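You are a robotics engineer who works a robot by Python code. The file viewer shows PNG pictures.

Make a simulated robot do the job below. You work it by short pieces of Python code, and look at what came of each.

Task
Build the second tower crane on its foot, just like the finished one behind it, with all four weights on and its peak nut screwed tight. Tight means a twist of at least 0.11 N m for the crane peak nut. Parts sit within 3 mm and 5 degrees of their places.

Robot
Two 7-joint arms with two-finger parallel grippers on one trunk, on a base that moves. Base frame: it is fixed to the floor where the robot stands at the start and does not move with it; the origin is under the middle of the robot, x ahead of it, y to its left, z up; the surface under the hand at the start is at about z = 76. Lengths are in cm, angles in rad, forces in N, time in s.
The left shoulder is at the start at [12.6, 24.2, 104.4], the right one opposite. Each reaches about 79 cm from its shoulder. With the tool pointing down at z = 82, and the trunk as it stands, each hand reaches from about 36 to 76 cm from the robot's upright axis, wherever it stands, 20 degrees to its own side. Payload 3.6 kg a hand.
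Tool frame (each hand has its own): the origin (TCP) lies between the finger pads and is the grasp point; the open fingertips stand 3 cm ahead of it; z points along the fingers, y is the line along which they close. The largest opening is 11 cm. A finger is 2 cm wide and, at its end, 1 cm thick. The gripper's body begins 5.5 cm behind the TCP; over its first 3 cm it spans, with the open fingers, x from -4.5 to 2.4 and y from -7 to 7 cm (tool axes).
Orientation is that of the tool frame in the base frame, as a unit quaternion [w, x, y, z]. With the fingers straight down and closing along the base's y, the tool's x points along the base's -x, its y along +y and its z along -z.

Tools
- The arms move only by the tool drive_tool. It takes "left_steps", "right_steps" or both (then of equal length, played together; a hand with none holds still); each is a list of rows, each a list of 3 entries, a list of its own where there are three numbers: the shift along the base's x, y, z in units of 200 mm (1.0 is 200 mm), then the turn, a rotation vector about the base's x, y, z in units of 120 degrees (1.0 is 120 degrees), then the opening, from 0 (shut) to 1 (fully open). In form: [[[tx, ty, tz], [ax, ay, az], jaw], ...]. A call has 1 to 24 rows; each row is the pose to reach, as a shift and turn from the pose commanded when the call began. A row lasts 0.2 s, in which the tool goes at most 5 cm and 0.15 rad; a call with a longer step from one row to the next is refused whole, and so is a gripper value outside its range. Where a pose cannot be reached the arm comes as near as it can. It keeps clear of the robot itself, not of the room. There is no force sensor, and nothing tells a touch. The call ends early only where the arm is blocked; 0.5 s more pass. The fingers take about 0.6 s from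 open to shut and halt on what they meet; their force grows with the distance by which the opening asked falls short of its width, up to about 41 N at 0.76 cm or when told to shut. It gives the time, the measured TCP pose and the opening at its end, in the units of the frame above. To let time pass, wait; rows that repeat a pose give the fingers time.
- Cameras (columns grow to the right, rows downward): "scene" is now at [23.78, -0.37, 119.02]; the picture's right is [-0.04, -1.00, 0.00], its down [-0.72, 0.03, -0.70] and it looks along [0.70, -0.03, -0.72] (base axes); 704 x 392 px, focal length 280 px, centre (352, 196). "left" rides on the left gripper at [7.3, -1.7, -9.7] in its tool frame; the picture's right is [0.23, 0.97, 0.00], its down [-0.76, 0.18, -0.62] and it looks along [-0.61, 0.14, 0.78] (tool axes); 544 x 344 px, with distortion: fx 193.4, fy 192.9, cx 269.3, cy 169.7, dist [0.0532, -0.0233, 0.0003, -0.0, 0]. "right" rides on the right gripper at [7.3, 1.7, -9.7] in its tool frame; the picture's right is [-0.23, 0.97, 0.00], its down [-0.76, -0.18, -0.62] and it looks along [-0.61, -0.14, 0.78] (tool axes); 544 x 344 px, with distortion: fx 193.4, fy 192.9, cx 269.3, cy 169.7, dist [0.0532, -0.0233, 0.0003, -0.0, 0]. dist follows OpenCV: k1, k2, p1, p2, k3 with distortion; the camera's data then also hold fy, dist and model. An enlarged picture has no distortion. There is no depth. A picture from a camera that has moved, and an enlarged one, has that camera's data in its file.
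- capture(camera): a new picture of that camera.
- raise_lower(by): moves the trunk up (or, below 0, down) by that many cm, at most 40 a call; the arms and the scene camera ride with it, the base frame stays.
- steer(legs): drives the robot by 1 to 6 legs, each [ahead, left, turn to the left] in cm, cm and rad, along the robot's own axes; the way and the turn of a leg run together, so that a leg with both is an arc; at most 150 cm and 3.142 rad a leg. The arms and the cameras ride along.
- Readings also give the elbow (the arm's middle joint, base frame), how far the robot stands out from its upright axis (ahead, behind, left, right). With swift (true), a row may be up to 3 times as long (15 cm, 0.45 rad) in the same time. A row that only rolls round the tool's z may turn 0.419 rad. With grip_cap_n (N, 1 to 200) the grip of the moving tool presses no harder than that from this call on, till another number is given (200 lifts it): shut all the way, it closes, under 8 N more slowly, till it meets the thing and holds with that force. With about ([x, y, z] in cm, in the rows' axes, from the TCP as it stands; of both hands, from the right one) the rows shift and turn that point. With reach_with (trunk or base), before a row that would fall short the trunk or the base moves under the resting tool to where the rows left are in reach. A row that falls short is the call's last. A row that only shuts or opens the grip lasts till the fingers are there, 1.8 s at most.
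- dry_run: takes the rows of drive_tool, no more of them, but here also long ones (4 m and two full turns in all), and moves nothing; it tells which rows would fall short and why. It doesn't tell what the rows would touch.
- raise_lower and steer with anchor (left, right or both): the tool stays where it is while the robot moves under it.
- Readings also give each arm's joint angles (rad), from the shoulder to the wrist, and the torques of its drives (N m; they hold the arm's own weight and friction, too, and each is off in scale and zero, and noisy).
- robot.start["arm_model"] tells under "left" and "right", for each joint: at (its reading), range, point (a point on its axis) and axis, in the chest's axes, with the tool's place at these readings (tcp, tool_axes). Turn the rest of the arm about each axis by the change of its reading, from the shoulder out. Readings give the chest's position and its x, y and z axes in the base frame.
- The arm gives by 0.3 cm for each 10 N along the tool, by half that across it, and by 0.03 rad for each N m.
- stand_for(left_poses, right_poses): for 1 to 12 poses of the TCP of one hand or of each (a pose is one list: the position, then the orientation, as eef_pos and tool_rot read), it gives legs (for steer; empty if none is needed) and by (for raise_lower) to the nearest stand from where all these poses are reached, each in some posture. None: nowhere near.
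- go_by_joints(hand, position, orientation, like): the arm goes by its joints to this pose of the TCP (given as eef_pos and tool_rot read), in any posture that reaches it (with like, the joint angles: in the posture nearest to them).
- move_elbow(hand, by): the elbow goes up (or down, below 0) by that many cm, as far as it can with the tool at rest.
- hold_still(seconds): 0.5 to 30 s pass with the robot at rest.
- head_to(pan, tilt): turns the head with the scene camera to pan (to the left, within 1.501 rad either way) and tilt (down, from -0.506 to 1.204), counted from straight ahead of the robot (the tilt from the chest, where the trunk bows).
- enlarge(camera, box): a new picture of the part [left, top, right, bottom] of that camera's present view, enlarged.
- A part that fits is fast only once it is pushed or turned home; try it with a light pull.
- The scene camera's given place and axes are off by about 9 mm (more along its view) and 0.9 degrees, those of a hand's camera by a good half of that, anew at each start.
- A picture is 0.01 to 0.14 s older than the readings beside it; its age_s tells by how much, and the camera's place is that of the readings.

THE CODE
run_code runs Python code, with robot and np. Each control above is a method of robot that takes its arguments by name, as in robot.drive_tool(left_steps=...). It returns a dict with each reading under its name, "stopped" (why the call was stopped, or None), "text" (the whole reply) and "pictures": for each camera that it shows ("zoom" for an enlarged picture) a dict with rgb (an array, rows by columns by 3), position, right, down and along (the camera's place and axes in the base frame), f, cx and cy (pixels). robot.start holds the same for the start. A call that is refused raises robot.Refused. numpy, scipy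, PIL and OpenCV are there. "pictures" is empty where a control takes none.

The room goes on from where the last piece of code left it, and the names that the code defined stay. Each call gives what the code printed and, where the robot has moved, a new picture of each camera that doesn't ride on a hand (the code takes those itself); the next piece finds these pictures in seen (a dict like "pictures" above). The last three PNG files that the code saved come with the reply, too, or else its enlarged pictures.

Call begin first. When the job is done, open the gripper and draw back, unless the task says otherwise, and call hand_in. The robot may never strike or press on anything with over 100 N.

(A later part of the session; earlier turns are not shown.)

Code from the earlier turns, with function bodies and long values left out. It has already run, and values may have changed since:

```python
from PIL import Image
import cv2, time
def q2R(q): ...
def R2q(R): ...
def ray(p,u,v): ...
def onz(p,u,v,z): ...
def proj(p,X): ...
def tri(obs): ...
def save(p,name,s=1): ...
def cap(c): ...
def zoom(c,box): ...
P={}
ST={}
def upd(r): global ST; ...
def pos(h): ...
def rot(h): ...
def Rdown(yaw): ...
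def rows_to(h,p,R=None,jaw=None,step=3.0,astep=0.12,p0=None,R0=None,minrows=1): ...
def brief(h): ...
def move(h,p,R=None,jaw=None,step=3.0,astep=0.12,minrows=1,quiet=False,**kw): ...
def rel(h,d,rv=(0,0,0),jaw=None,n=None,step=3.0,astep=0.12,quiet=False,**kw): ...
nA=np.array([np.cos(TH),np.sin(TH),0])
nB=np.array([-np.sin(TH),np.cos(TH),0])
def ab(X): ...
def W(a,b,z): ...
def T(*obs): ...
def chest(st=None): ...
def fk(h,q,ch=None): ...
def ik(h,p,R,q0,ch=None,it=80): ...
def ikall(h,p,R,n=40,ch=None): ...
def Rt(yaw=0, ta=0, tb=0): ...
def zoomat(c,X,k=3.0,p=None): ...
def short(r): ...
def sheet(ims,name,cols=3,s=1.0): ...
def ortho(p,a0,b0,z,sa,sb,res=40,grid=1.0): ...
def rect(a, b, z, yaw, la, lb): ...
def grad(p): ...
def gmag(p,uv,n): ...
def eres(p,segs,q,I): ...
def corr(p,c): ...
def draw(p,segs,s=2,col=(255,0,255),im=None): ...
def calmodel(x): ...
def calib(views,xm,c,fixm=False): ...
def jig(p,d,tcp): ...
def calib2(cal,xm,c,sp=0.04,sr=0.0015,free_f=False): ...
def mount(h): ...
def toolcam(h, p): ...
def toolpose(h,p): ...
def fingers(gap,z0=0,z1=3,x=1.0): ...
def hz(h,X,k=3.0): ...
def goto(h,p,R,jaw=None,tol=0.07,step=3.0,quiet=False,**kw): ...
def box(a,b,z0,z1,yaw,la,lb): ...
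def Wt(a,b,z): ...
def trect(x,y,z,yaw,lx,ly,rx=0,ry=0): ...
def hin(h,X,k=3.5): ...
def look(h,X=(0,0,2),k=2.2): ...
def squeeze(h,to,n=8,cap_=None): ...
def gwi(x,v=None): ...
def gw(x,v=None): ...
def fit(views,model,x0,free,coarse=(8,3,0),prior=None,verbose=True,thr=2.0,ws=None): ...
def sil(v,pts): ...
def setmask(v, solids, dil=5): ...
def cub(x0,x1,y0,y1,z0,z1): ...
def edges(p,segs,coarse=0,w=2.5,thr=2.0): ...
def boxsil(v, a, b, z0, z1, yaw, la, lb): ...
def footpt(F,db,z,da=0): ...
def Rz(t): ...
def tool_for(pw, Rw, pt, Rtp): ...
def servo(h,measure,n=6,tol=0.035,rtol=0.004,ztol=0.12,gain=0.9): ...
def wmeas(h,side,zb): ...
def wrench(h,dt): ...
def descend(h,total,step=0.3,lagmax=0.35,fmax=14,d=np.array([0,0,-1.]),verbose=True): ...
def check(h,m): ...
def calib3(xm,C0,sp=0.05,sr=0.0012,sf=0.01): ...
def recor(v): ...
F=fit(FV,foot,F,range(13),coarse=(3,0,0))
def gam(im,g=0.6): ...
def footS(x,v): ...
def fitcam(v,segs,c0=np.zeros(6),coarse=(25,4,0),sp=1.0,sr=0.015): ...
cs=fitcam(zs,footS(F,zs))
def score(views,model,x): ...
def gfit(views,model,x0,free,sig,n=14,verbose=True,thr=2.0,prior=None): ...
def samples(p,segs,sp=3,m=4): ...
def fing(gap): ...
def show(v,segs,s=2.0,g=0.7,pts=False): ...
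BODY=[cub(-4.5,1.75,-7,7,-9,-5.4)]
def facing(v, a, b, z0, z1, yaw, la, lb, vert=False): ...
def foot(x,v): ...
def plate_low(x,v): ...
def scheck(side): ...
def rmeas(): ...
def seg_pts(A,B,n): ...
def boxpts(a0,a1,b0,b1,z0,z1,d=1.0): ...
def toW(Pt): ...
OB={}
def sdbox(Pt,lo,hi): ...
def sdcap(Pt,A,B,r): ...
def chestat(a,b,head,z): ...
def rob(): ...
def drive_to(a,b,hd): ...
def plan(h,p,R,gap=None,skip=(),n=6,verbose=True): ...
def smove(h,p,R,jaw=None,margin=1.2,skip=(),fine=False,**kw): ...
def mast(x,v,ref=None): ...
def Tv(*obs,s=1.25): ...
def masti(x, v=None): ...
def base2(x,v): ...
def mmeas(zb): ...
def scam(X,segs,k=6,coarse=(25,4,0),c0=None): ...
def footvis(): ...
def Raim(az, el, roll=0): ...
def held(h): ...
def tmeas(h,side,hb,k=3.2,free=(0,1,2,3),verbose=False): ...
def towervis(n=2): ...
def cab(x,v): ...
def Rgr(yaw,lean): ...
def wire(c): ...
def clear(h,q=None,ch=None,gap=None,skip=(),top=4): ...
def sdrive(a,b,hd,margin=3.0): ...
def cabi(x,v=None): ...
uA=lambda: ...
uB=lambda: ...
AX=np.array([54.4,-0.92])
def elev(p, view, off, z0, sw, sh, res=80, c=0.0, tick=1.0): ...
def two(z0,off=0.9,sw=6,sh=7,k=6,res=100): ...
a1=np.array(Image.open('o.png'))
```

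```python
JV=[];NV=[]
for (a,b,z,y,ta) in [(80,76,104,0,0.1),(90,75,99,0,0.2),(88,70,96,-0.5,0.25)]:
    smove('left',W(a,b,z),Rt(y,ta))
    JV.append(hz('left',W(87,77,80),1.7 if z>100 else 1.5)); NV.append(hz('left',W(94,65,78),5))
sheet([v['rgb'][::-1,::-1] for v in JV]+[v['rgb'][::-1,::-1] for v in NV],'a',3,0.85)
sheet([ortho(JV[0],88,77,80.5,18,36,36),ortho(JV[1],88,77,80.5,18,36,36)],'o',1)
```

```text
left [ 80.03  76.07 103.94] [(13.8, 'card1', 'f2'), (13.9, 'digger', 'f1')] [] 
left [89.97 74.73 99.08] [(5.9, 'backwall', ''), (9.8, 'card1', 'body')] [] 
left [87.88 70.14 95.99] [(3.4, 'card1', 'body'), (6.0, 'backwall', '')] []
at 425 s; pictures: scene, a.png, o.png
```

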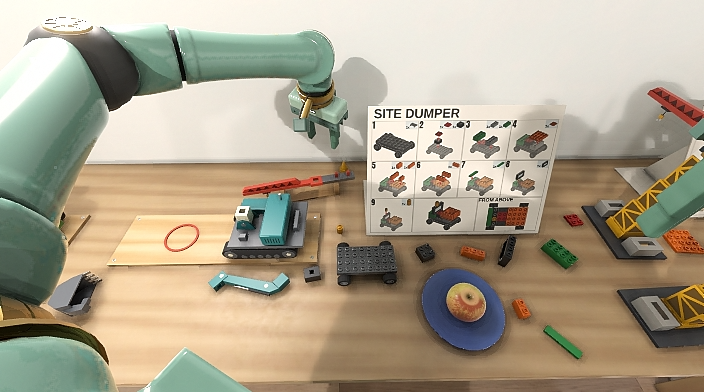

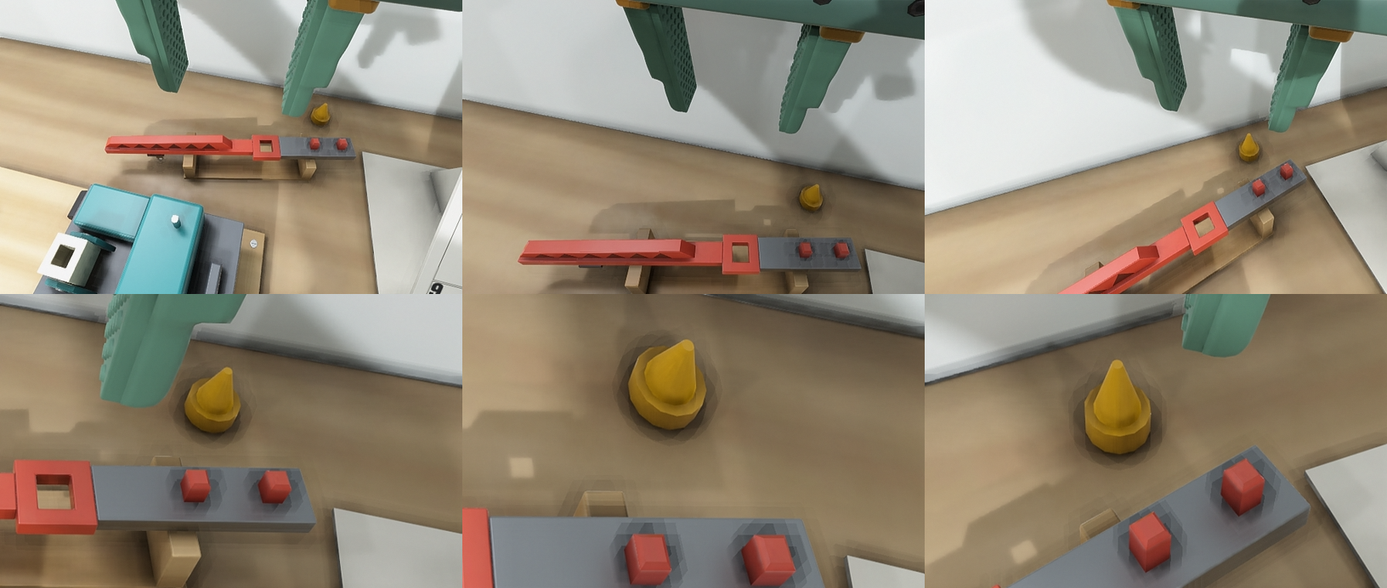

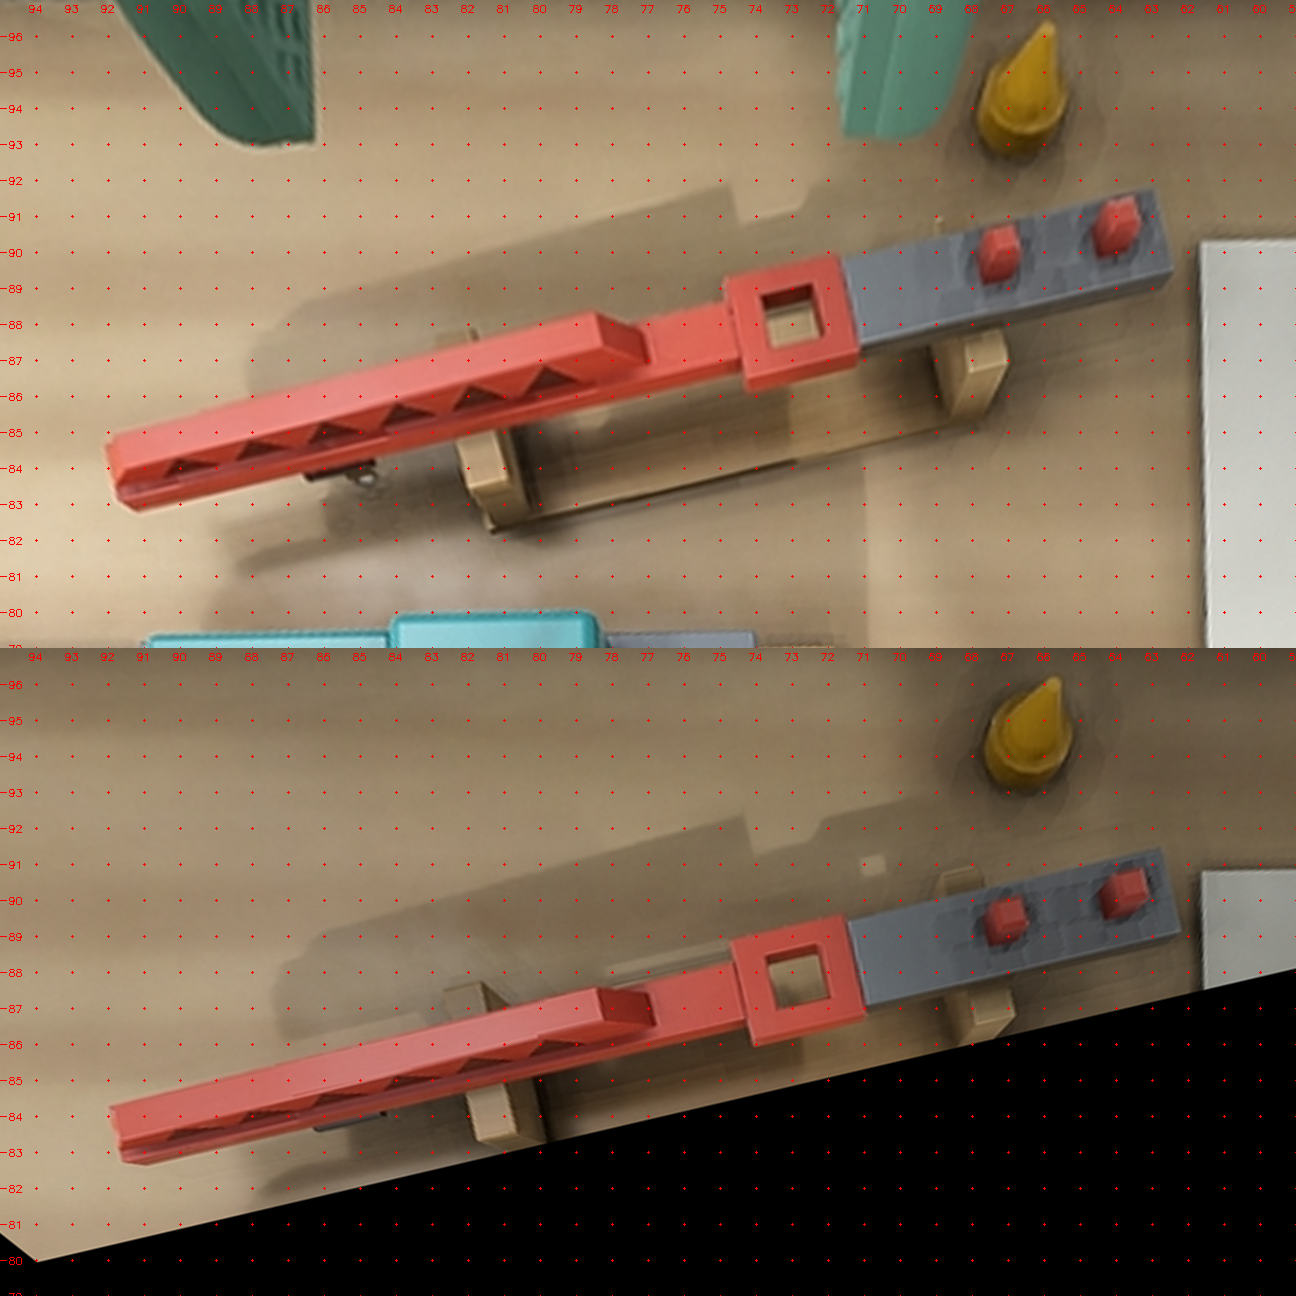

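```python
def unflip(v,u,w,s=0.85): return (v,v['rgb'].shape[1]-u/s,v['rgb'].shape[0]-w/s)
X,e=tri([unflip(NV[0],228,371-294),unflip(NV[1],688-462.4,344-294),unflip(NV[2],1116-924.8,363-294)]); print(ab(X),e)
def ring(C,r,n=24,ph=0):
    t=ph+np.arange(n+1)*2*np.pi/n; Pp=C+r*(np.cos(t)[:,None]*nA+np.sin(t)[:,None]*nB); return np.stack([Pp[:-1],Pp[1:]],1)
def nutm(x,v):
    a,b,z0,r,hc,rc,ht,rt=x[:8]; C=W(a,b,z0); d=v['position']-W(*ab(X)); az=np.arctan2(d@nB,d@nA); el=np.arctan2(d[2],np.linalg.norm(d[:2]))
    def arc(C,r,t0,t1,n):
        t=az+np.linspace(t0,t1,n+1); Pp=C+r*(np.cos(t)[:,None]*nA+np.sin(t)[:,None]*nB); return np.stack([Pp[:-1],Pp[1:]],1)
    up=np.array([0,0,1.]); S=[arc(C,r,-1.4,1.4,8),arc(C+up*hc,r,-2.1,2.1,12)]
    k=np.arccos(np.clip(-0.25*np.tan(el),-1,1))
    for s in(1,-1):
        u=np.cos(az+s*np.pi/2)*nA+np.sin(az+s*np.pi/2)*nB; S.append([[C+r*u,C+r*u+up*hc]])
        u=np.cos(az+s*k)*nA+np.sin(az+s*k)*nB; S.append([[C+rc*u+up*hc,C+rt*u+up*ht]])
    return np.concatenate(S)
n0=[*ab(X)[:2],76.0,1.3,1.2,0.9,ab(X)[2]-76,0.2]
NX=gfit(NV,nutm,n0,[0,1,2,3,4,5,7],[.05,.05,.1,.05,.05,.03,.02],n=6)
sheet([show(v,nutm(NX,v),2,g=0.8)[::-1,::-1][100:500,330:760] for v in NV],'a',3)
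def hub(x,v=None):
    a,b,z,yaw=x[:4]; u=np.array([-np.sin(yaw),np.cos(yaw)])
    tail=rect(a-u[0]*6.15,b-u[1]*6.15,z,yaw,x[7],9.1)[[1,2,3]] if len(x)>7 else np.zeros((0,2,3))
    return np.concatenate([rect(a,b,z,yaw,x[4],x[5]),rect(a,b,z,yaw,x[6],x[6])])
for v in JV+NV[:1]: print(ab(onz(v,*proj(v,W(87.75,72.9,81.2))[0],81.2)))
sheet([ortho(v,87.7,72.9,81.4,6,7,60) for v in JV],'o',3)
```

```text
[95.89 65.85 80.69] [3.397479810351966, 2.5999530797510904, 3.4228223423703406]
gfit [96.361 65.558 75.125  1.265  1.066  1.201  0.218] scores [3.03 3.03 3.03 3.02 3.   2.99]
[87.75 72.9  81.2 ]
[87.75 72.9  81.2 ]
[87.75 72.9  81.2 ]
[87.75 72.9  81.2 ]
at 425 s; pictures: a.png, o.png
```

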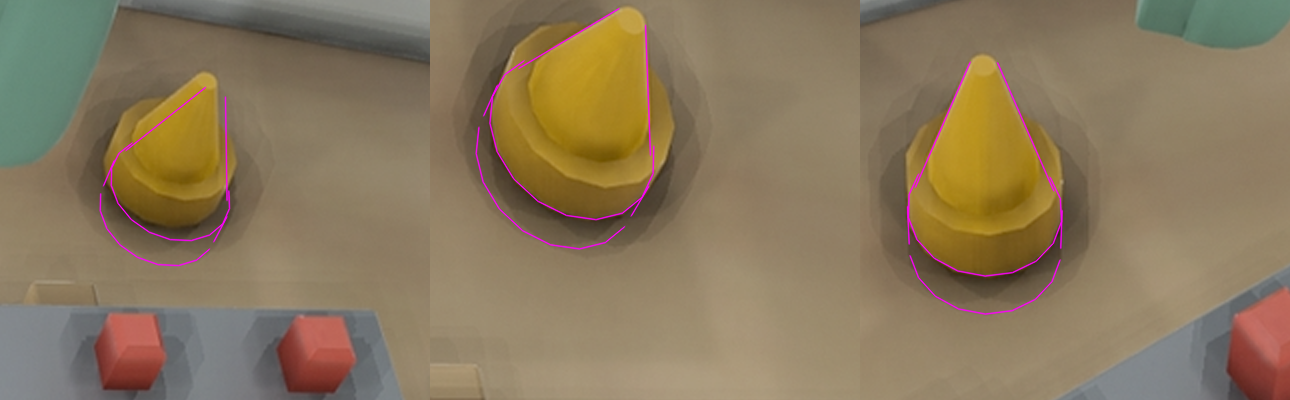

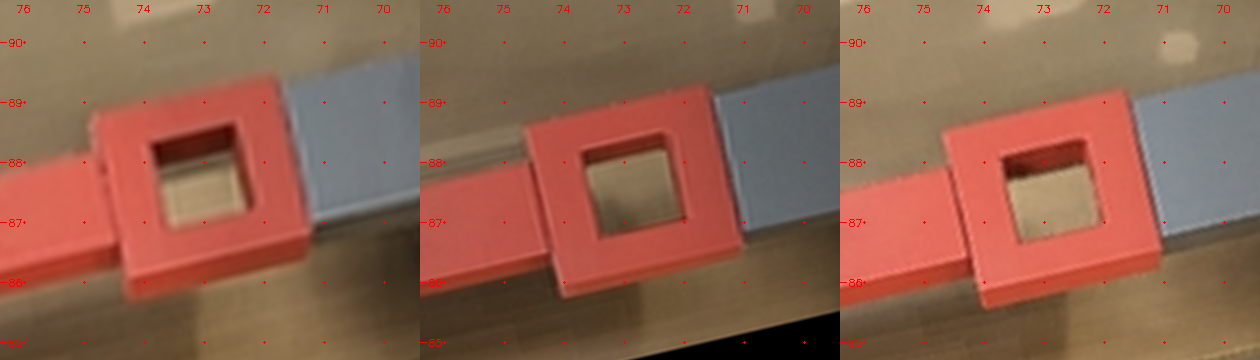

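```python
def uf(i,u,w): v=NV[i]; return (v,v['rgb'].shape[1]-(330+u-430*i)/2,v['rgb'].shape[0]-(100+w)/2)
Xt,e=tri([uf(0,205,80),uf(1,631,20),uf(2,983,65)]); print(ab(Xt),e)
print('base front',ab(onz(*uf(2,985,276),76)),ab(onz(*uf(1,570,214),76)),ab(onz(*uf(0,163,226),76)))
print('wall',ab(onz(*uf(0,400,58),76)),ab(onz(*uf(0,200,35),76)),ab(onz(*uf(2,870,21),76)))
n0=[96.1,65.7,76.0,1.25,1.2,0.88,4.3,0.2]
NX=fit(NV,nutm,n0,[0,1,3,4,5,6],coarse=(0,0,0),ws=(6,4,2),thr=1.2)
sheet([show(v,nutm(NX,v),2,g=0.8)[::-1,::-1][100:500,330:760] for v in NV],'a',3)
HB=fit(JV,hub,[87.6,72.9,81.4,0.235,2.7,3.1,1.45],range(7),coarse=(3,1,0))
sc=corr(cap('scene'),cs)
print('card TL',tri([(sc,367.5,106),(corr(P['s4'],cs),355,115.5),(corr(P['s3'],cs),152,115)])[0]@np.array([nA,nB,[0,0,1]]).T)
```

```text
[95.77 65.89 80.83] [4.570078724908594, 2.649977398150014, 5.004205349148097]
base front [95.29 65.95 76.  ] [95.22 65.56 76.  ] [95.51 65.65 76.  ]
wall [101.25  60.39  76.  ] [100.79  64.87  76.  ] [100.88  66.1   76.  ]
fit [96.303 65.582 76.     1.26   0.288  1.197  3.968  0.2  ] n 221 med 0.39
fit [87.751 72.857 80.874  0.228  2.82   3.283  1.49 ] n 192 med 0.35
card TL [ 87.70235199  60.15098414 102.94096275]
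at 425 s; pictures: a.png
```

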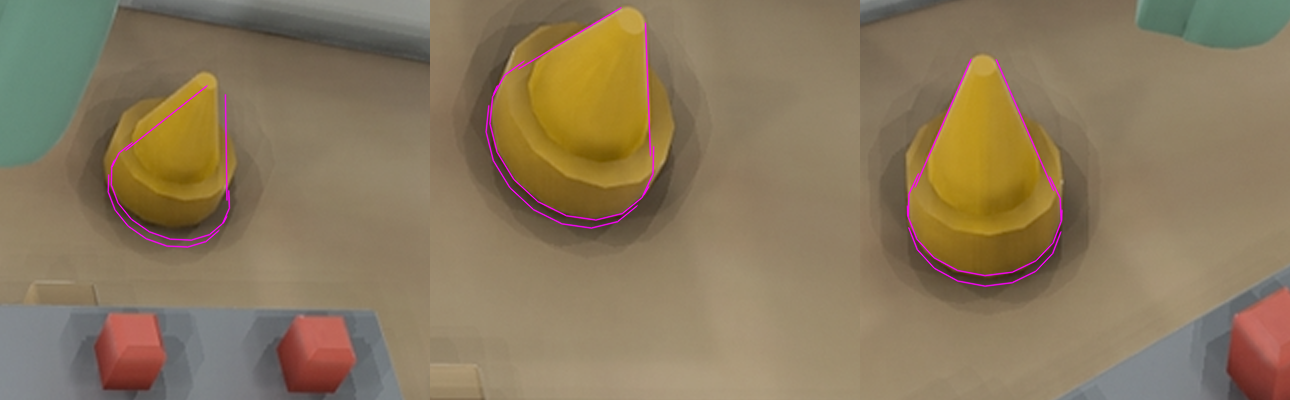

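```python
OB['card1']=toW(np.vstack([seg_pts((72.4+0.4*t,60-43.2*t,76),(87.9+0.8*t,60-43.2*t,102.5),30) for t in np.linspace(0,1,44)]))
OB['digger']=toW(np.vstack([boxpts(68,81,73,90,77,84.5),boxpts(76.5,78.5,78,80,84,87.5),boxpts(71,76,84,89,84,87.5)]))
smove('left',W(80,76,104),Rt(0,0.1)); smove('left',W(64,66,114),Rt(-0.5))
sdrive(15,66,0.0)
upd(robot.head_to(pan=1.3,tilt=0.6)); p=corr(cap('scene'),cs); save(p,'o',1.5)
for st in [(18,98,0.45,119.7),(19,95,0.35,119.7)]:
    ch=chestat(*st); q,e=ik('right',W(86.6,77.7,82.3),Rt(np.pi/2+0.228),[1.7,0.6,-1.9,1.2,2.1,-1.4,0.2],ch); print(np.round(q,2),e,clear('right',q,ch,3.5))
```

```text
left [ 79.96  75.84 104.02] [(12.8, 'card1', 'f2'), (13.6, 'digger', 'f1')] [] 
left [ 64.15  66.08 114.06] [(24.3, 'card1', 'f1'), (26.8, 'digger', 'f1')] [] 
drive clearance (24.3, 'card1', 'f1', 'left')
robot [15.12  66.06   0.003] None [] []
[ 1.46  0.94 -1.81  1.05  2.04 -1.32 -0.88] 3.373537528635079e-06 [(1.4, 'digger', 'body'), (6.0, 'backwall', ''), (6.3, 'card1', 'cam'), (31.1, 'apple', 'upper')]
[ 1.47  0.73 -1.79  0.97  2.03 -1.36 -0.82] 8.619134129818111e-05 [(1.4, 'digger', 'body'), (6.0, 'backwall', ''), (6.3, 'card1', 'cam'), (29.7, 'apple', 'upper')]
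at 433 s; pictures: scene, o.png
```

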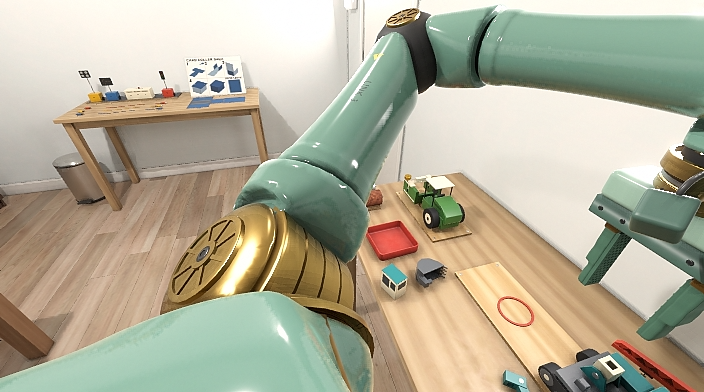

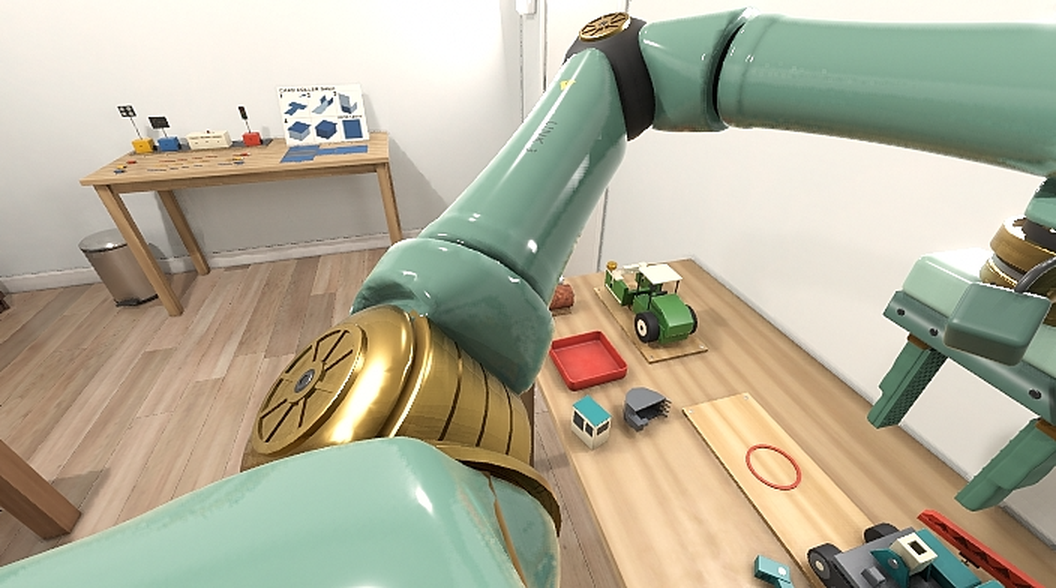

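```python
print('leg',ab(onz(p,45,357,0)))
v=JV[0]; print('exhaust',tri([(v,v['rgb'].shape[1]-175/0.85,v['rgb'].shape[0]-218/0.85),(corr(P['z8'],cs),498/2,476/2)])[0]@np.array([nA,nB,[0,0,1]]).T)
sdrive(19,96,0.38); upd(robot.head_to(pan=-0.5,tilt=0.85))
OB['backwall_']=toW([[101,70,90]])
ry_=np.pi/2+0.228
smove('right',W(74,78,108),Rt(1.0),jaw=0.35)
smove('right',W(86,80,96),Rt(ry_))
J2=[hz('right',W(87.7,73,81),3)]
smove('right',W(86.6,77.7,90),Rt(ry_))
J2.append(hz('right',W(87.5,74,81),2.2))
HB=fit(J2,hub,[87.75,72.86,80.87,0.228,2.8,3.26,1.49],range(7),coarse=(6,2,0))
sheet([show(v,hub(HB),1.25,g=1) for v in J2]+[J2[1]['wide']['rgb']],'o',2)
```

```text
leg [-97.17 177.01   0.  ]
exhaust [76.7843532  79.58164931 87.57128112]
drive clearance (26.2, 'digger', 'f2', 'right')
robot [18.93  96.16   0.381] None [] []
right [ 73.99  78.11 108.02] [(17.5, 'backwall', ''), (17.5, 'digger', 'f2')] [] 
right [86.04 80.06 96.  ] [(6.6, 'backwall', ''), (6.8, 'digger', 'f1')] [] 
right [86.65 77.78 89.99] [(3.4, 'digger', 'f1'), (5.9, 'backwall', '')] [] 
fit [87.899 72.964 80.789  0.224  2.825  3.24   1.42 ] n 285 med 0.33
at 444 s; pictures: scene, o.png
```

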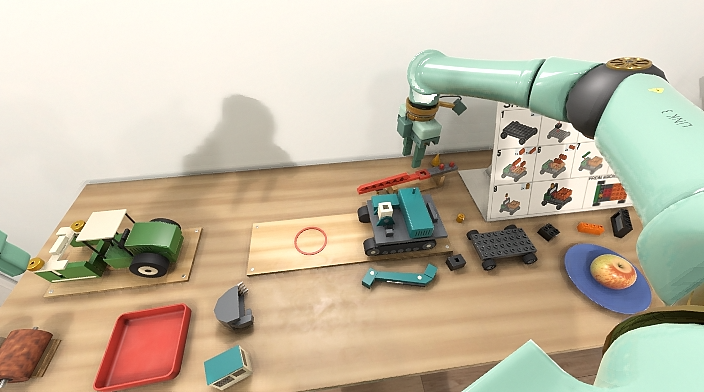

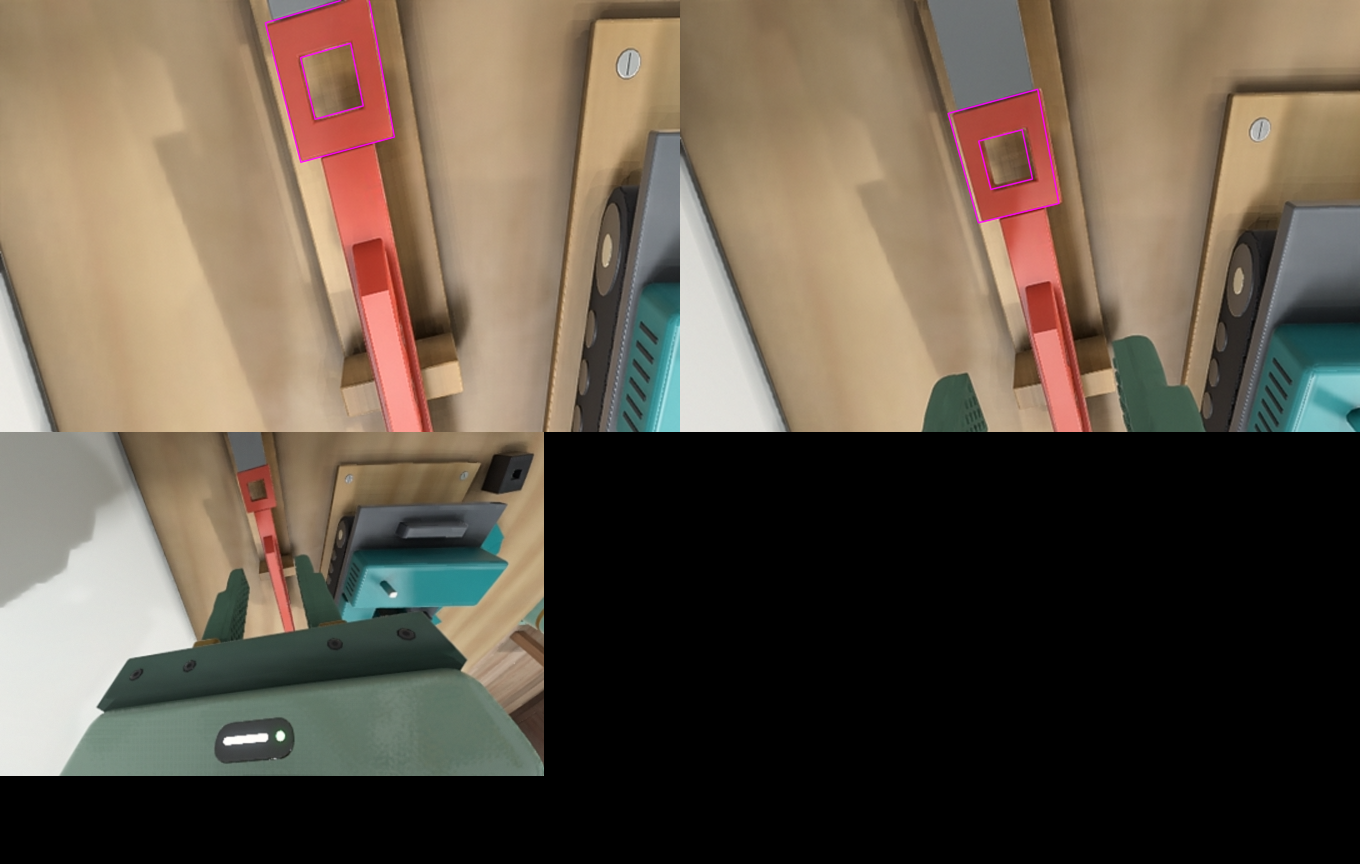

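```python
jy=0.226; hubp=np.array([87.78,72.93]); gp=hubp+5.0*np.array([-np.sin(jy),np.cos(jy)])
Rj=Rt(np.pi/2+jy)
smove('right',W(*gp,85.5),Rj,fine=True,step=1.5)
smove('right',W(*gp,82.2),Rj,fine=True,step=1.0,margin=1.0)
v0=hin('right',[2.5,0,1.5],2.0)
squeeze('right',2.0,5); squeeze('right',0.9,7,35)
GP=(pos('right'),rot('right'))
v1=hin('right',[2.5,0,1.5],2.0)
sheet([v0['rgb'],v1['rgb']],'o',2,1.25)
```

```text
right [86.63 77.84 85.48] [(2.2, 'digger', 'f1'), (5.9, 'backwall', '')] [] 
right [86.71 77.66 82.08] [(1.4, 'digger', 'body'), (6.0, 'backwall', '')] [] 
right pos [107.81  43.84  82.26] z [ 0.007  0.004 -1.   ] y [-0.993  0.116 -0.007] gap 1.98 t 452.7 stop None
right pos [107.85  43.81  82.3 ] z [ 0.007  0.001 -1.   ] y [-0.993  0.116 -0.007] gap 1.49 t 454.5 stop None
at 455 s; pictures: scene, o.png
```

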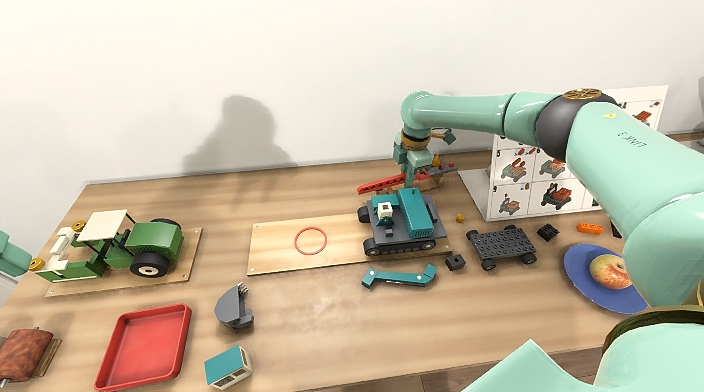

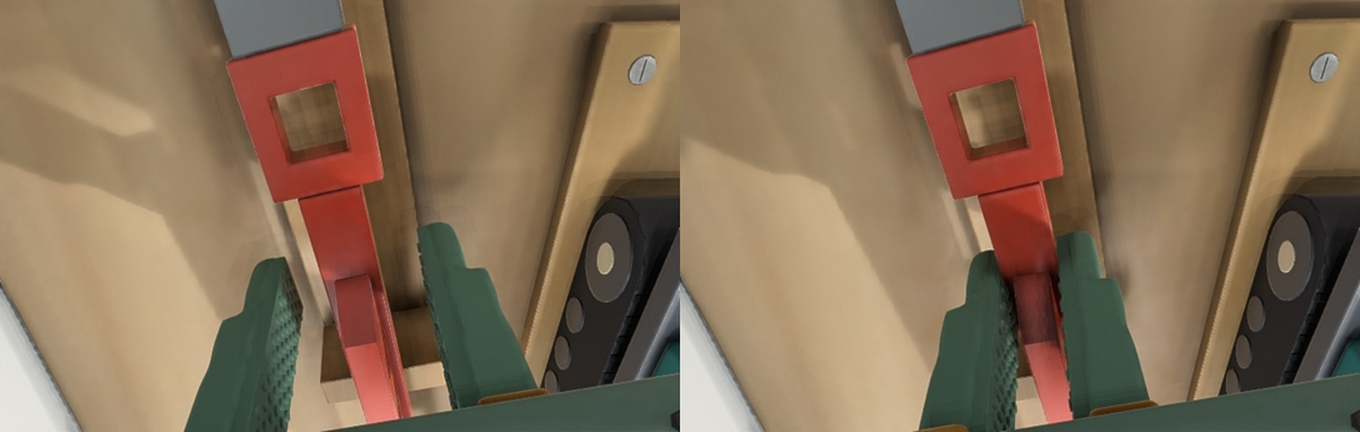

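```python
def hubi(x,v=None):
    return np.concatenate([trect(x[0],x[1],x[2],x[3],x[6],x[7],x[4],x[5]),trect(x[0],x[1],x[2],x[3],x[8],x[8],x[4],x[5])])
vi=hin('right',[5,0,1.4],3.5)
IJ=gfit([vi],hubi,[4.9,-0.12,1.4,0,0,0,3.24,2.82,1.47],[0,1,2,3,8],[.1,.05,.1,.01,.02],n=8); a1=show(vi,hubi(IJ),1.25,g=1)
rel('right',[0,0,1.5],step=0.5)
vi=hin('right',[5,0,1.4],3.5); IJ2=fit([vi],hubi,IJ,[0,1,2,3],coarse=(5,2,0))
assert abs(IJ2[2]-IJ[2])<0.3
rel('right',W(-0.5,2.5,4.5),step=1.0)
rel('right',W(0,2,9),step=1.5)
vi=hin('right',[5,0,1.4],3.5); IJ2=fit([vi],hubi,IJ,[0,1,2,3],coarse=(5,2,0))
sheet([a1,show(vi,hubi(IJ2),1.25,g=1)],'o',2)
```

```text
gfit [ 4.797 -0.133  1.508 -0.001  1.505] scores [3.93 3.9  3.89 3.87 3.83 3.74 2.74 2.74]
right pos [107.91  43.84  83.77] z [ 0.006  0.002 -1.   ] y [-0.993  0.116 -0.005] gap 1.49 t 455.4 stop None
fit [ 4.748 -0.159  1.603  0.001  0.     0.     3.24   2.82   1.505] n 375 med 0.3
right pos [108.19  46.31  88.41] z [ 0.006  0.002 -1.   ] y [-0.993  0.116 -0.005] gap 1.49 t 457.0 stop None
right pos [108.87  48.22  97.24] z [ 0.006  0.002 -1.   ] y [-0.993  0.116 -0.005] gap 1.49 t 458.8 stop None
fit [ 4.785 -0.156  1.544 -0.001  0.     0.     3.24   2.82   1.505] n 351 med 0.4
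at 459 s; pictures: scene, o.png
```

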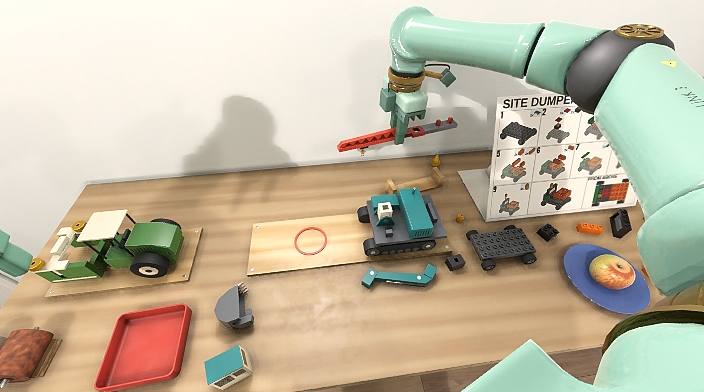

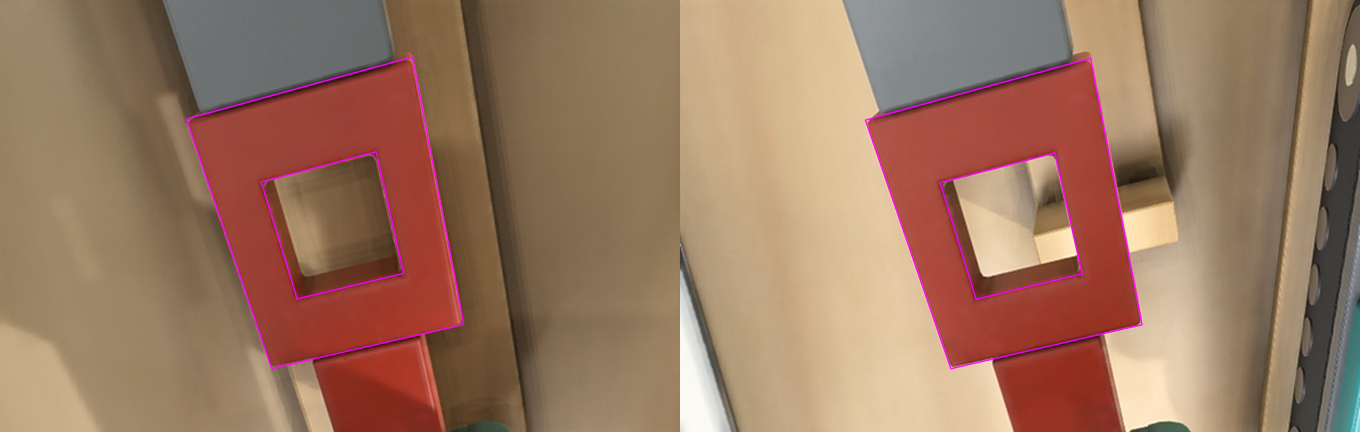

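```python
def relpt(x,y,z):
    r0=rob(); c,s=np.cos(r0[2]),np.sin(r0[2]); return W(r0[0]+c*x-s*y,r0[1]+s*x+c*y,z)
smove('right',W(80,86,104),Rt(np.pi/2+0.25),step=2.5)
smove('right',relpt(45,-14,116),Rt(np.pi/2+0.38),step=2.5)
smove('left',relpt(44,26,115),Rt(0.38-0.3))
sdrive(3,92,0.0); sdrive(3,2,0.0); upd(robot.head_to(pan=0.0,tilt=0.7))
print(ab(pos('right')),ab(pos('left')))
vi=hin('right',[5,0,1.4],3.5); IJ2=fit([vi],hubi,IJ,[0,1,2,3],coarse=(5,2,0))
```

```text
right [ 80.25  86.05 104.05] [(12.5, 'backwall', ''), (13.7, 'digger', 'f1')] [] 
right [ 65.74  99.88 116.  ] [(27.1, 'backwall', ''), (27.8, 'digger', 'f2')] [] 
left [ 50.   136.58 115.03] [(43.3, 'backwall', ''), (53.4, 'digger', 'f2')] [] 
drive clearance (27.0, 'backwall', '', 'right')
robot [ 2.98  91.95  -0.005] None [] []
drive clearance (9.0, 'tower', 'f2', 'right')
robot [3.53 2.47 0.  ] None [] []
[ 48.08 -11.04 115.98] [ 47.03  28.72 115.09]
fit [ 4.799 -0.152  1.415  0.     0.     0.     3.24   2.82   1.505] n 371 med 0.58
at 473 s; pictures: scene, 771_zoom.png
```

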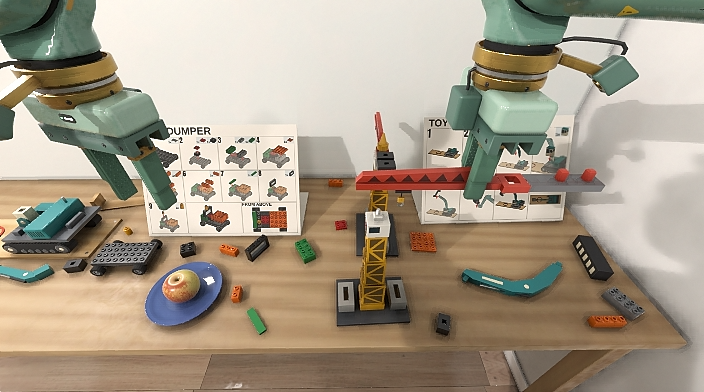

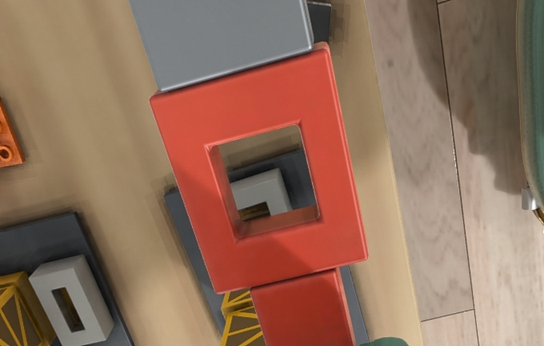

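```python
IJ=np.array([4.79,-0.15,1.5,0,0,0,3.24,2.82,1.5])
smove('left',W(46,36,112),Rt(-0.5))
RJ=Rt(np.pi/2+F[2])
def jibtool(hx,hy,zb): return tool_for(W(hx,hy,zb),RJ,np.array([IJ[0],IJ[1],IJ[2]+0.9]),np.eye(3))[0]
smove('right',jibtool(49,-1,111),RJ)
smove('right',jibtool(50.5,-1.0,106.5),RJ,step=2)
def cabw(x,v):
    a,b,z,yaw=x[:4]
    return np.concatenate([rect(a,b,z,yaw,3.33,3.8),boxsil(v,a,b,z,z+0.7,yaw,1.42,1.42),ring(W(a,b,z+2.08),0.2,8)])
def jibmask(v): setmask(v,BODY+fing(1.5)+[cub(IJ[0]-1.65,IJ[0]+1.65,IJ[1]-1.45,IJ[1]+1.45,1.45,2.45),cub(IJ[0],IJ[0]+11,IJ[1]-1.1,IJ[1]+1.1,1.45,2.45),cub(-8,IJ[0],IJ[1]-0.8,IJ[1]+0.8,0,2.45)],3)
v=hz('right',W(54.3,-1,102.5),4); jibmask(v)
CW=gfit([v],cabw,[54.35,-0.95,102.2,F[2]],[0,1,2,3],[.1,.1,.1,.01],n=8); a1=show(v,cabw(CW,v),1.25,g=1)
smove('right',jibtool(CW[0],CW[1],106.5),RJ,step=1.5)
smove('right',jibtool(CW[0],CW[1],104.9),RJ,step=0.8,fine=True,skip=('tower',))
v=hz('right',W(CW[0],CW[1],104),5)
sheet([a1,show(v,cabw(CW,v),1.25,g=1)],'o',2)
```

```text
left [ 46.16  35.97 112.05] [(25.8, 'apple', 'f1'), (31.5, 'tower', 'body')] [] 
right [ 48.57   3.75 113.38] [(7.1, 'tower', 'f2'), (14.8, 'model', 'f2')] [] 
right [ 50.14   3.79 108.89] [(3.6, 'tower', 'f2'), (12.4, 'model', 'f2')] [] 
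gfit [ 54.422  -0.912 101.94    0.065] scores [4.97 4.97 4.97 4.97 4.97 4.47 4.47 4.32]
right [ 53.84   3.86 108.9 ] [(3.1, 'tower', 'f1'), (9.0, 'model', 'f2')] [] 
right [ 53.98   3.76 107.27] [(8.9, 'model', 'f2'), (31.3, 'card1', 'f2')] []
at 480 s; pictures: scene, o.png
```

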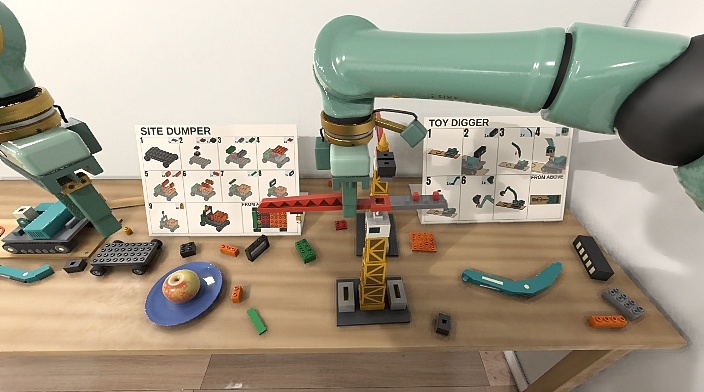

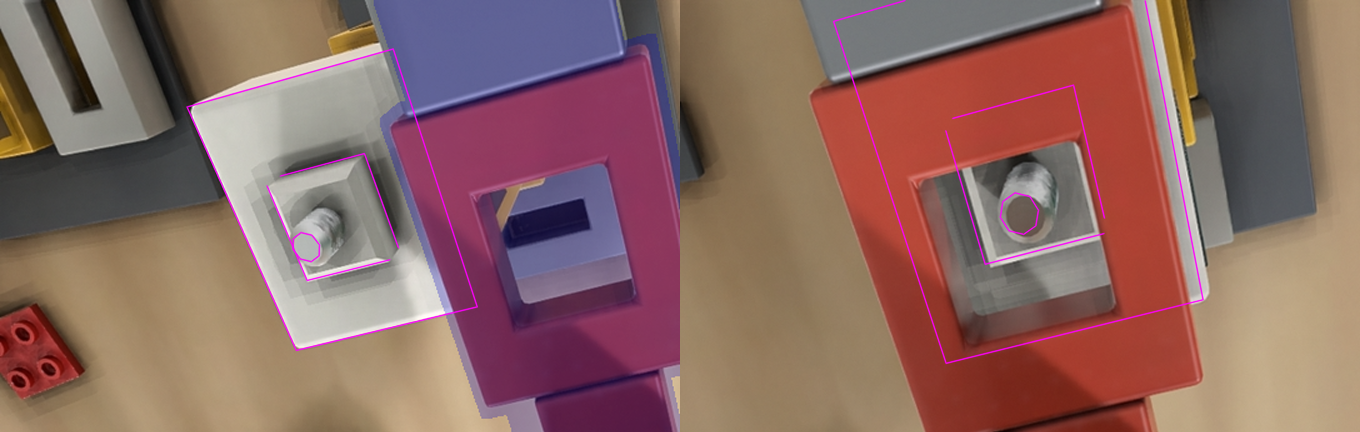

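```python
rel('right',W(-0.04,0,-1.6),n=4)
def hubview(zt=1.5,k=6):
    vi=hin('right',[IJ[0],IJ[1],1.5],k); res=150; s=3.6
    g=(np.arange(int(s*res))+0.5)/res-s/2
    # picture: up = +a (tool -y), left = +b (tool -x)
    X=np.stack(np.broadcast_arrays(IJ[0]+g[None,:],IJ[1]+g[:,None],np.array(zt)),-1).reshape(-1,3)
    uv=(proj(vi,X)-0.5).astype(np.float32).reshape(len(g),len(g),2); im=cv2.remap(vi['rgb'],uv[...,0],uv[...,1],cv2.INTER_CUBIC)
    c=len(g)//2; im[c,::4]=(0,0,255); im[::4,c]=(0,0,255)
    for d in(-0.75,0.75): im[int(c+d*res),::6]=(0,255,255); im[::6,int(c+d*res)]=(0,255,255)
    return im
zs=corr(zoomat('scene',W(AX[0],AX[1],103),7,corr(cap('scene'),cs)),cs)
sheet([hubview(),elev(zs,'front',1.4,103.5,6.5,5.4,100)],'o',2)
```

```text
right pos [ 52.   -14.69 105.62] z [-0.001  0.002 -1.   ] y [-0.958  0.285  0.002] gap 1.49 t 480.7 stop None
at 481 s; pictures: scene, o.png
```

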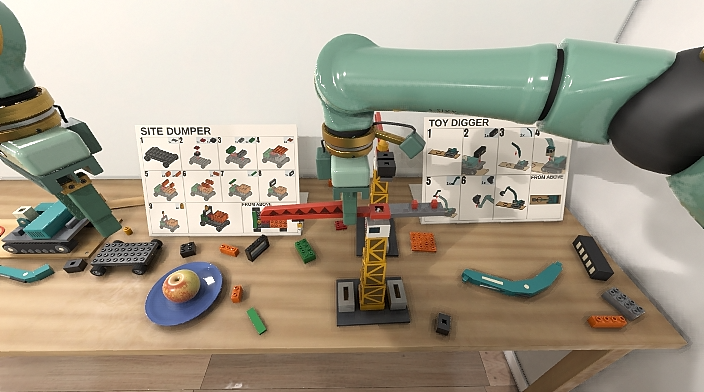

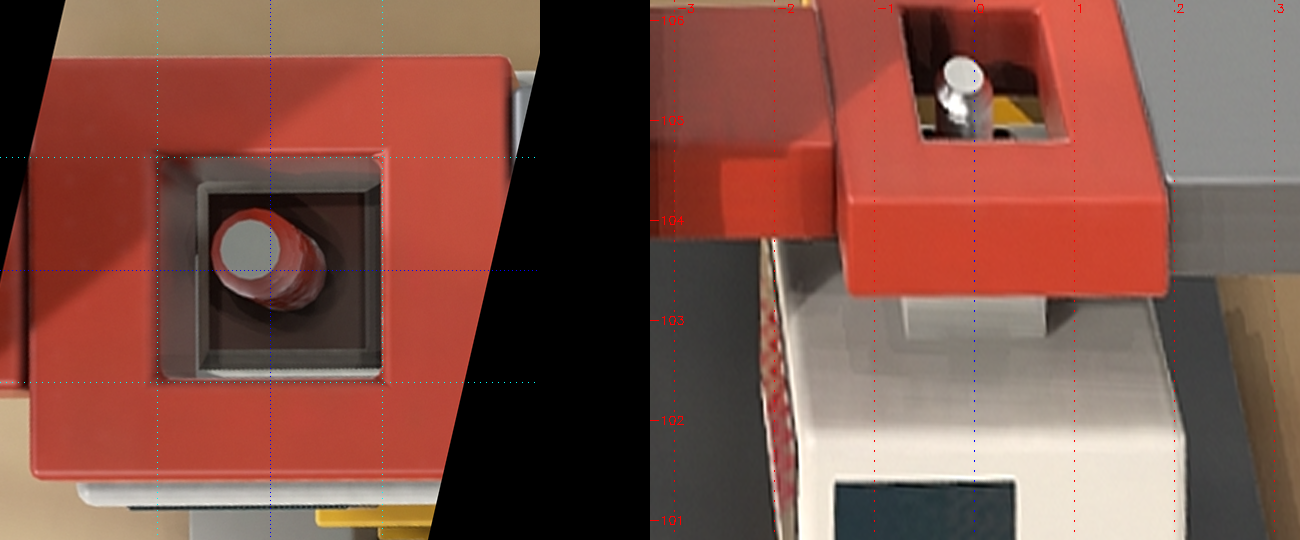

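```python
rel('right',0.12*uA()+0.14*uB()+[0,0,-0.05],n=2)
a1=hubview()
descend('right',1.8,0.2,lagmax=0.3,fmax=6)
zs=corr(zoomat('scene',W(AX[0],AX[1],103),7,corr(cap('scene'),cs)),cs)
sheet([a1,hubview(),elev(zs,'front',1.4,103,5.4,5.4,100)],'o',3,0.85)
```

```text
right pos [ 52.23 -14.58 105.54] z [-0.001  0.002 -1.   ] y [-0.958  0.285  0.002] gap 1.49 t 481.4 stop None
cmd 0.20 lag 0.04 pos [ 53.95   4.04 105.38] side [-0.13  0.09] F [0. 0. 0.] gap 1.49
cmd 0.40 lag 0.04 pos [ 54.02   4.   105.18] side [-0.06  0.06] F [ 1. -0.  1.] gap 1.49
cmd 0.60 lag -0.00 pos [ 54.     3.81 104.94] side [-0.08 -0.13] F [-0. -2. -1.] gap 1.49
cmd 0.80 lag 0.09 pos [ 54.02   4.   104.83] side [-0.06  0.05] F [-1. -2.  1.] gap 1.49
cmd 1.00 lag 0.17 pos [ 53.92   3.8  104.71] side [-0.16 -0.14] F [ 0.  1. -0.] gap 1.49
cmd 1.20 lag 0.11 pos [ 53.89   3.91 104.45] side [-0.19 -0.04] F [-1. -2. -0.] gap 1.49
cmd 1.40 lag 0.29 pos [ 53.93   3.92 104.43] side [-0.15 -0.02] F [ 0. -1. -4.] gap 1.49
cmd 1.60 lag 0.46 pos [ 54.05   4.1  104.4 ] side [-0.04  0.16] F [ 1. -0. -6.] gap 1.49
at 487 s; pictures: scene, o.png
```

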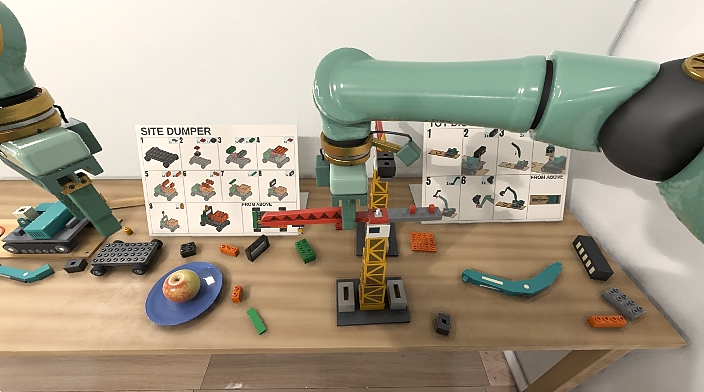

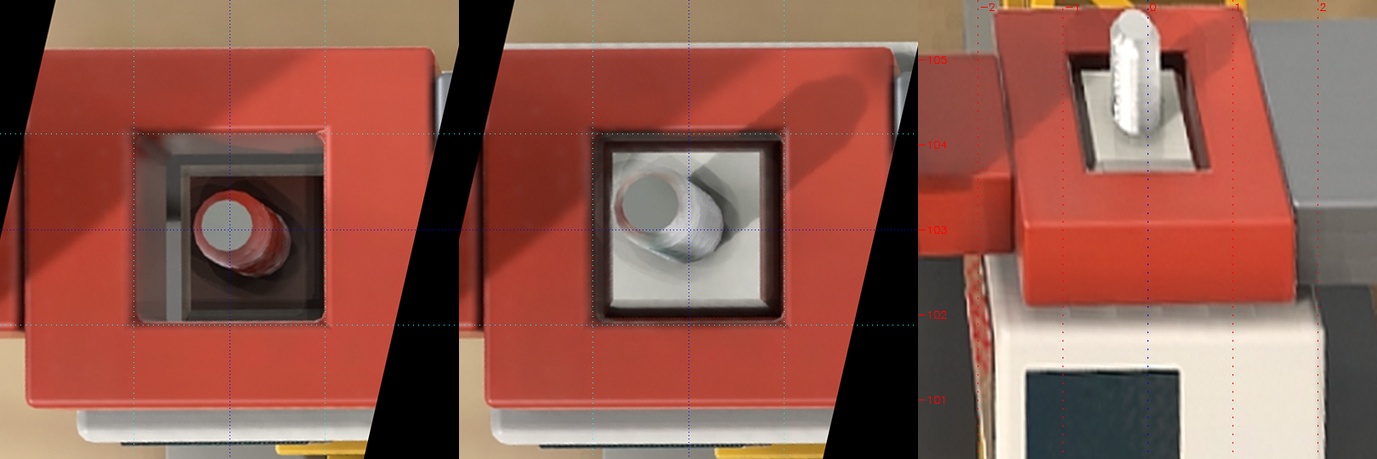

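```python
rel('right',[0,0,0.33],n=2)
AX=np.array([54.4,-0.92])
def jp(s,z,da=0): return W(AX[0],AX[1],z)+uB()*s+uA()*da
Rs=Raim(-0.6,0.05)
tgt=jp(17,100.5)-Rs[:,2]*1.0
print(robot.dry_run(left_steps=rows_to('left',tgt-Rs[:,2]*8,Rs,0.1,step=5,astep=0.15))['text'][:400])
smove('left',tgt-Rs[:,2]*9+[0,0,2],Raim(-0.6,0.5),jaw=0.1)
smove('left',tgt-Rs[:,2]*7,Rs)
zs=corr(zoomat('scene',jp(10,102),3,corr(cap('scene'),cs)),cs)
v=hz('left',jp(14,102),2)
sheet([zs['rgb'],v['rgb'][::-1,::-1]],'o',2)
```

```text
right pos [ 52.27 -14.44 104.43] z [ 0.001 -0.004 -1.   ] y [-0.959  0.284 -0.002] gap 1.49 t 487.7 stop None
left hand would fall short: row 8, 9, 10, 11 (row 8: joint 4 at its end (1 is at the shoulder); short by 1.7 cm and 0.14 rad; another posture of the arm reaches the last pose; with reach_with the robot looks for a place from which the rows are in reach)
plan (18.5, 'tower', 'f2') ik 0.162 [ 1.47  1.39 -1.64  2.49  0.57 -0.8   1.32]
Traceback (most recent call last):
  File "code88", line 7, in <module>
    smove('left',tgt-Rs[:,2]*9+[0,0,2],Raim(-0.6,0.5),jaw=0.1)
    ~~~~~^^^^^^^^^^^^^^^^^^^^^^^^^^^^^^^^^^^^^^^^^^^^^^^^^^^^^
  File "code47", line 10, in smove
    if c<margin or e>2e-3: plan(h,p,R,skip=skip); raise RuntimeError('unsafe')
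                                                  ^^^^^^^^^^^^^^^^^^^^^^^^^^^^
RuntimeError: unsafe
at 488 s; pictures: scene
```

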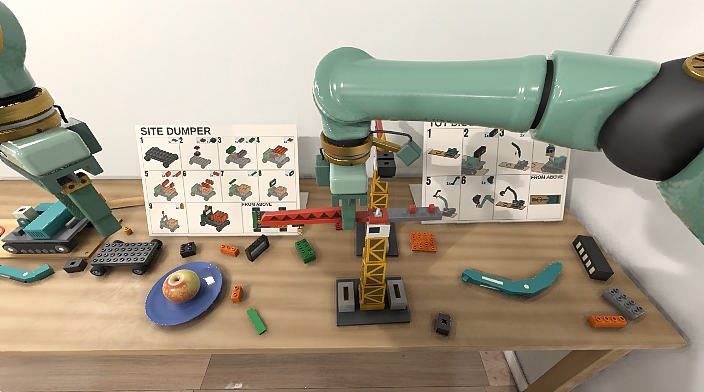

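```python
Rs=Raim(-np.pi/2+F[2],0.15)
tgt=jp(20,100.6)
print(robot.dry_run(left_steps=rows_to('left',tgt-Rs[:,2]*8,Rs,0.0,step=5,astep=0.15))['text'][:400])
smove('left',jp(33,107),Raim(-1.2,0.8),jaw=0.0)
smove('left',tgt-Rs[:,2]*7+[0,0,-1],Rs)
zs=corr(zoomat('scene',jp(17,102),4,corr(cap('scene'),cs)),cs)
v=hz('left',jp(19,102),3)
sheet([elev(zs,'front',0.75,102,16,9,45,c=-19),v['rgb'][::-1,::-1]],'o',2); print(ST['left_joint angles'])
```

```text
every row is in reach
left [ 52.33  32.08 106.98] [(21.1, 'apple', 'f1'), (27.6, 'tower', 'f2')] [] 
left [ 52.84  25.97 100.6 ] [(7.9, 'apple', 'cam'), (21.4, 'tower', 'f2')] [] 
[0.733, 0.939, -0.614, 1.522, 2.864, -1.445, -1.052]
at 492 s; pictures: scene, o.png
```

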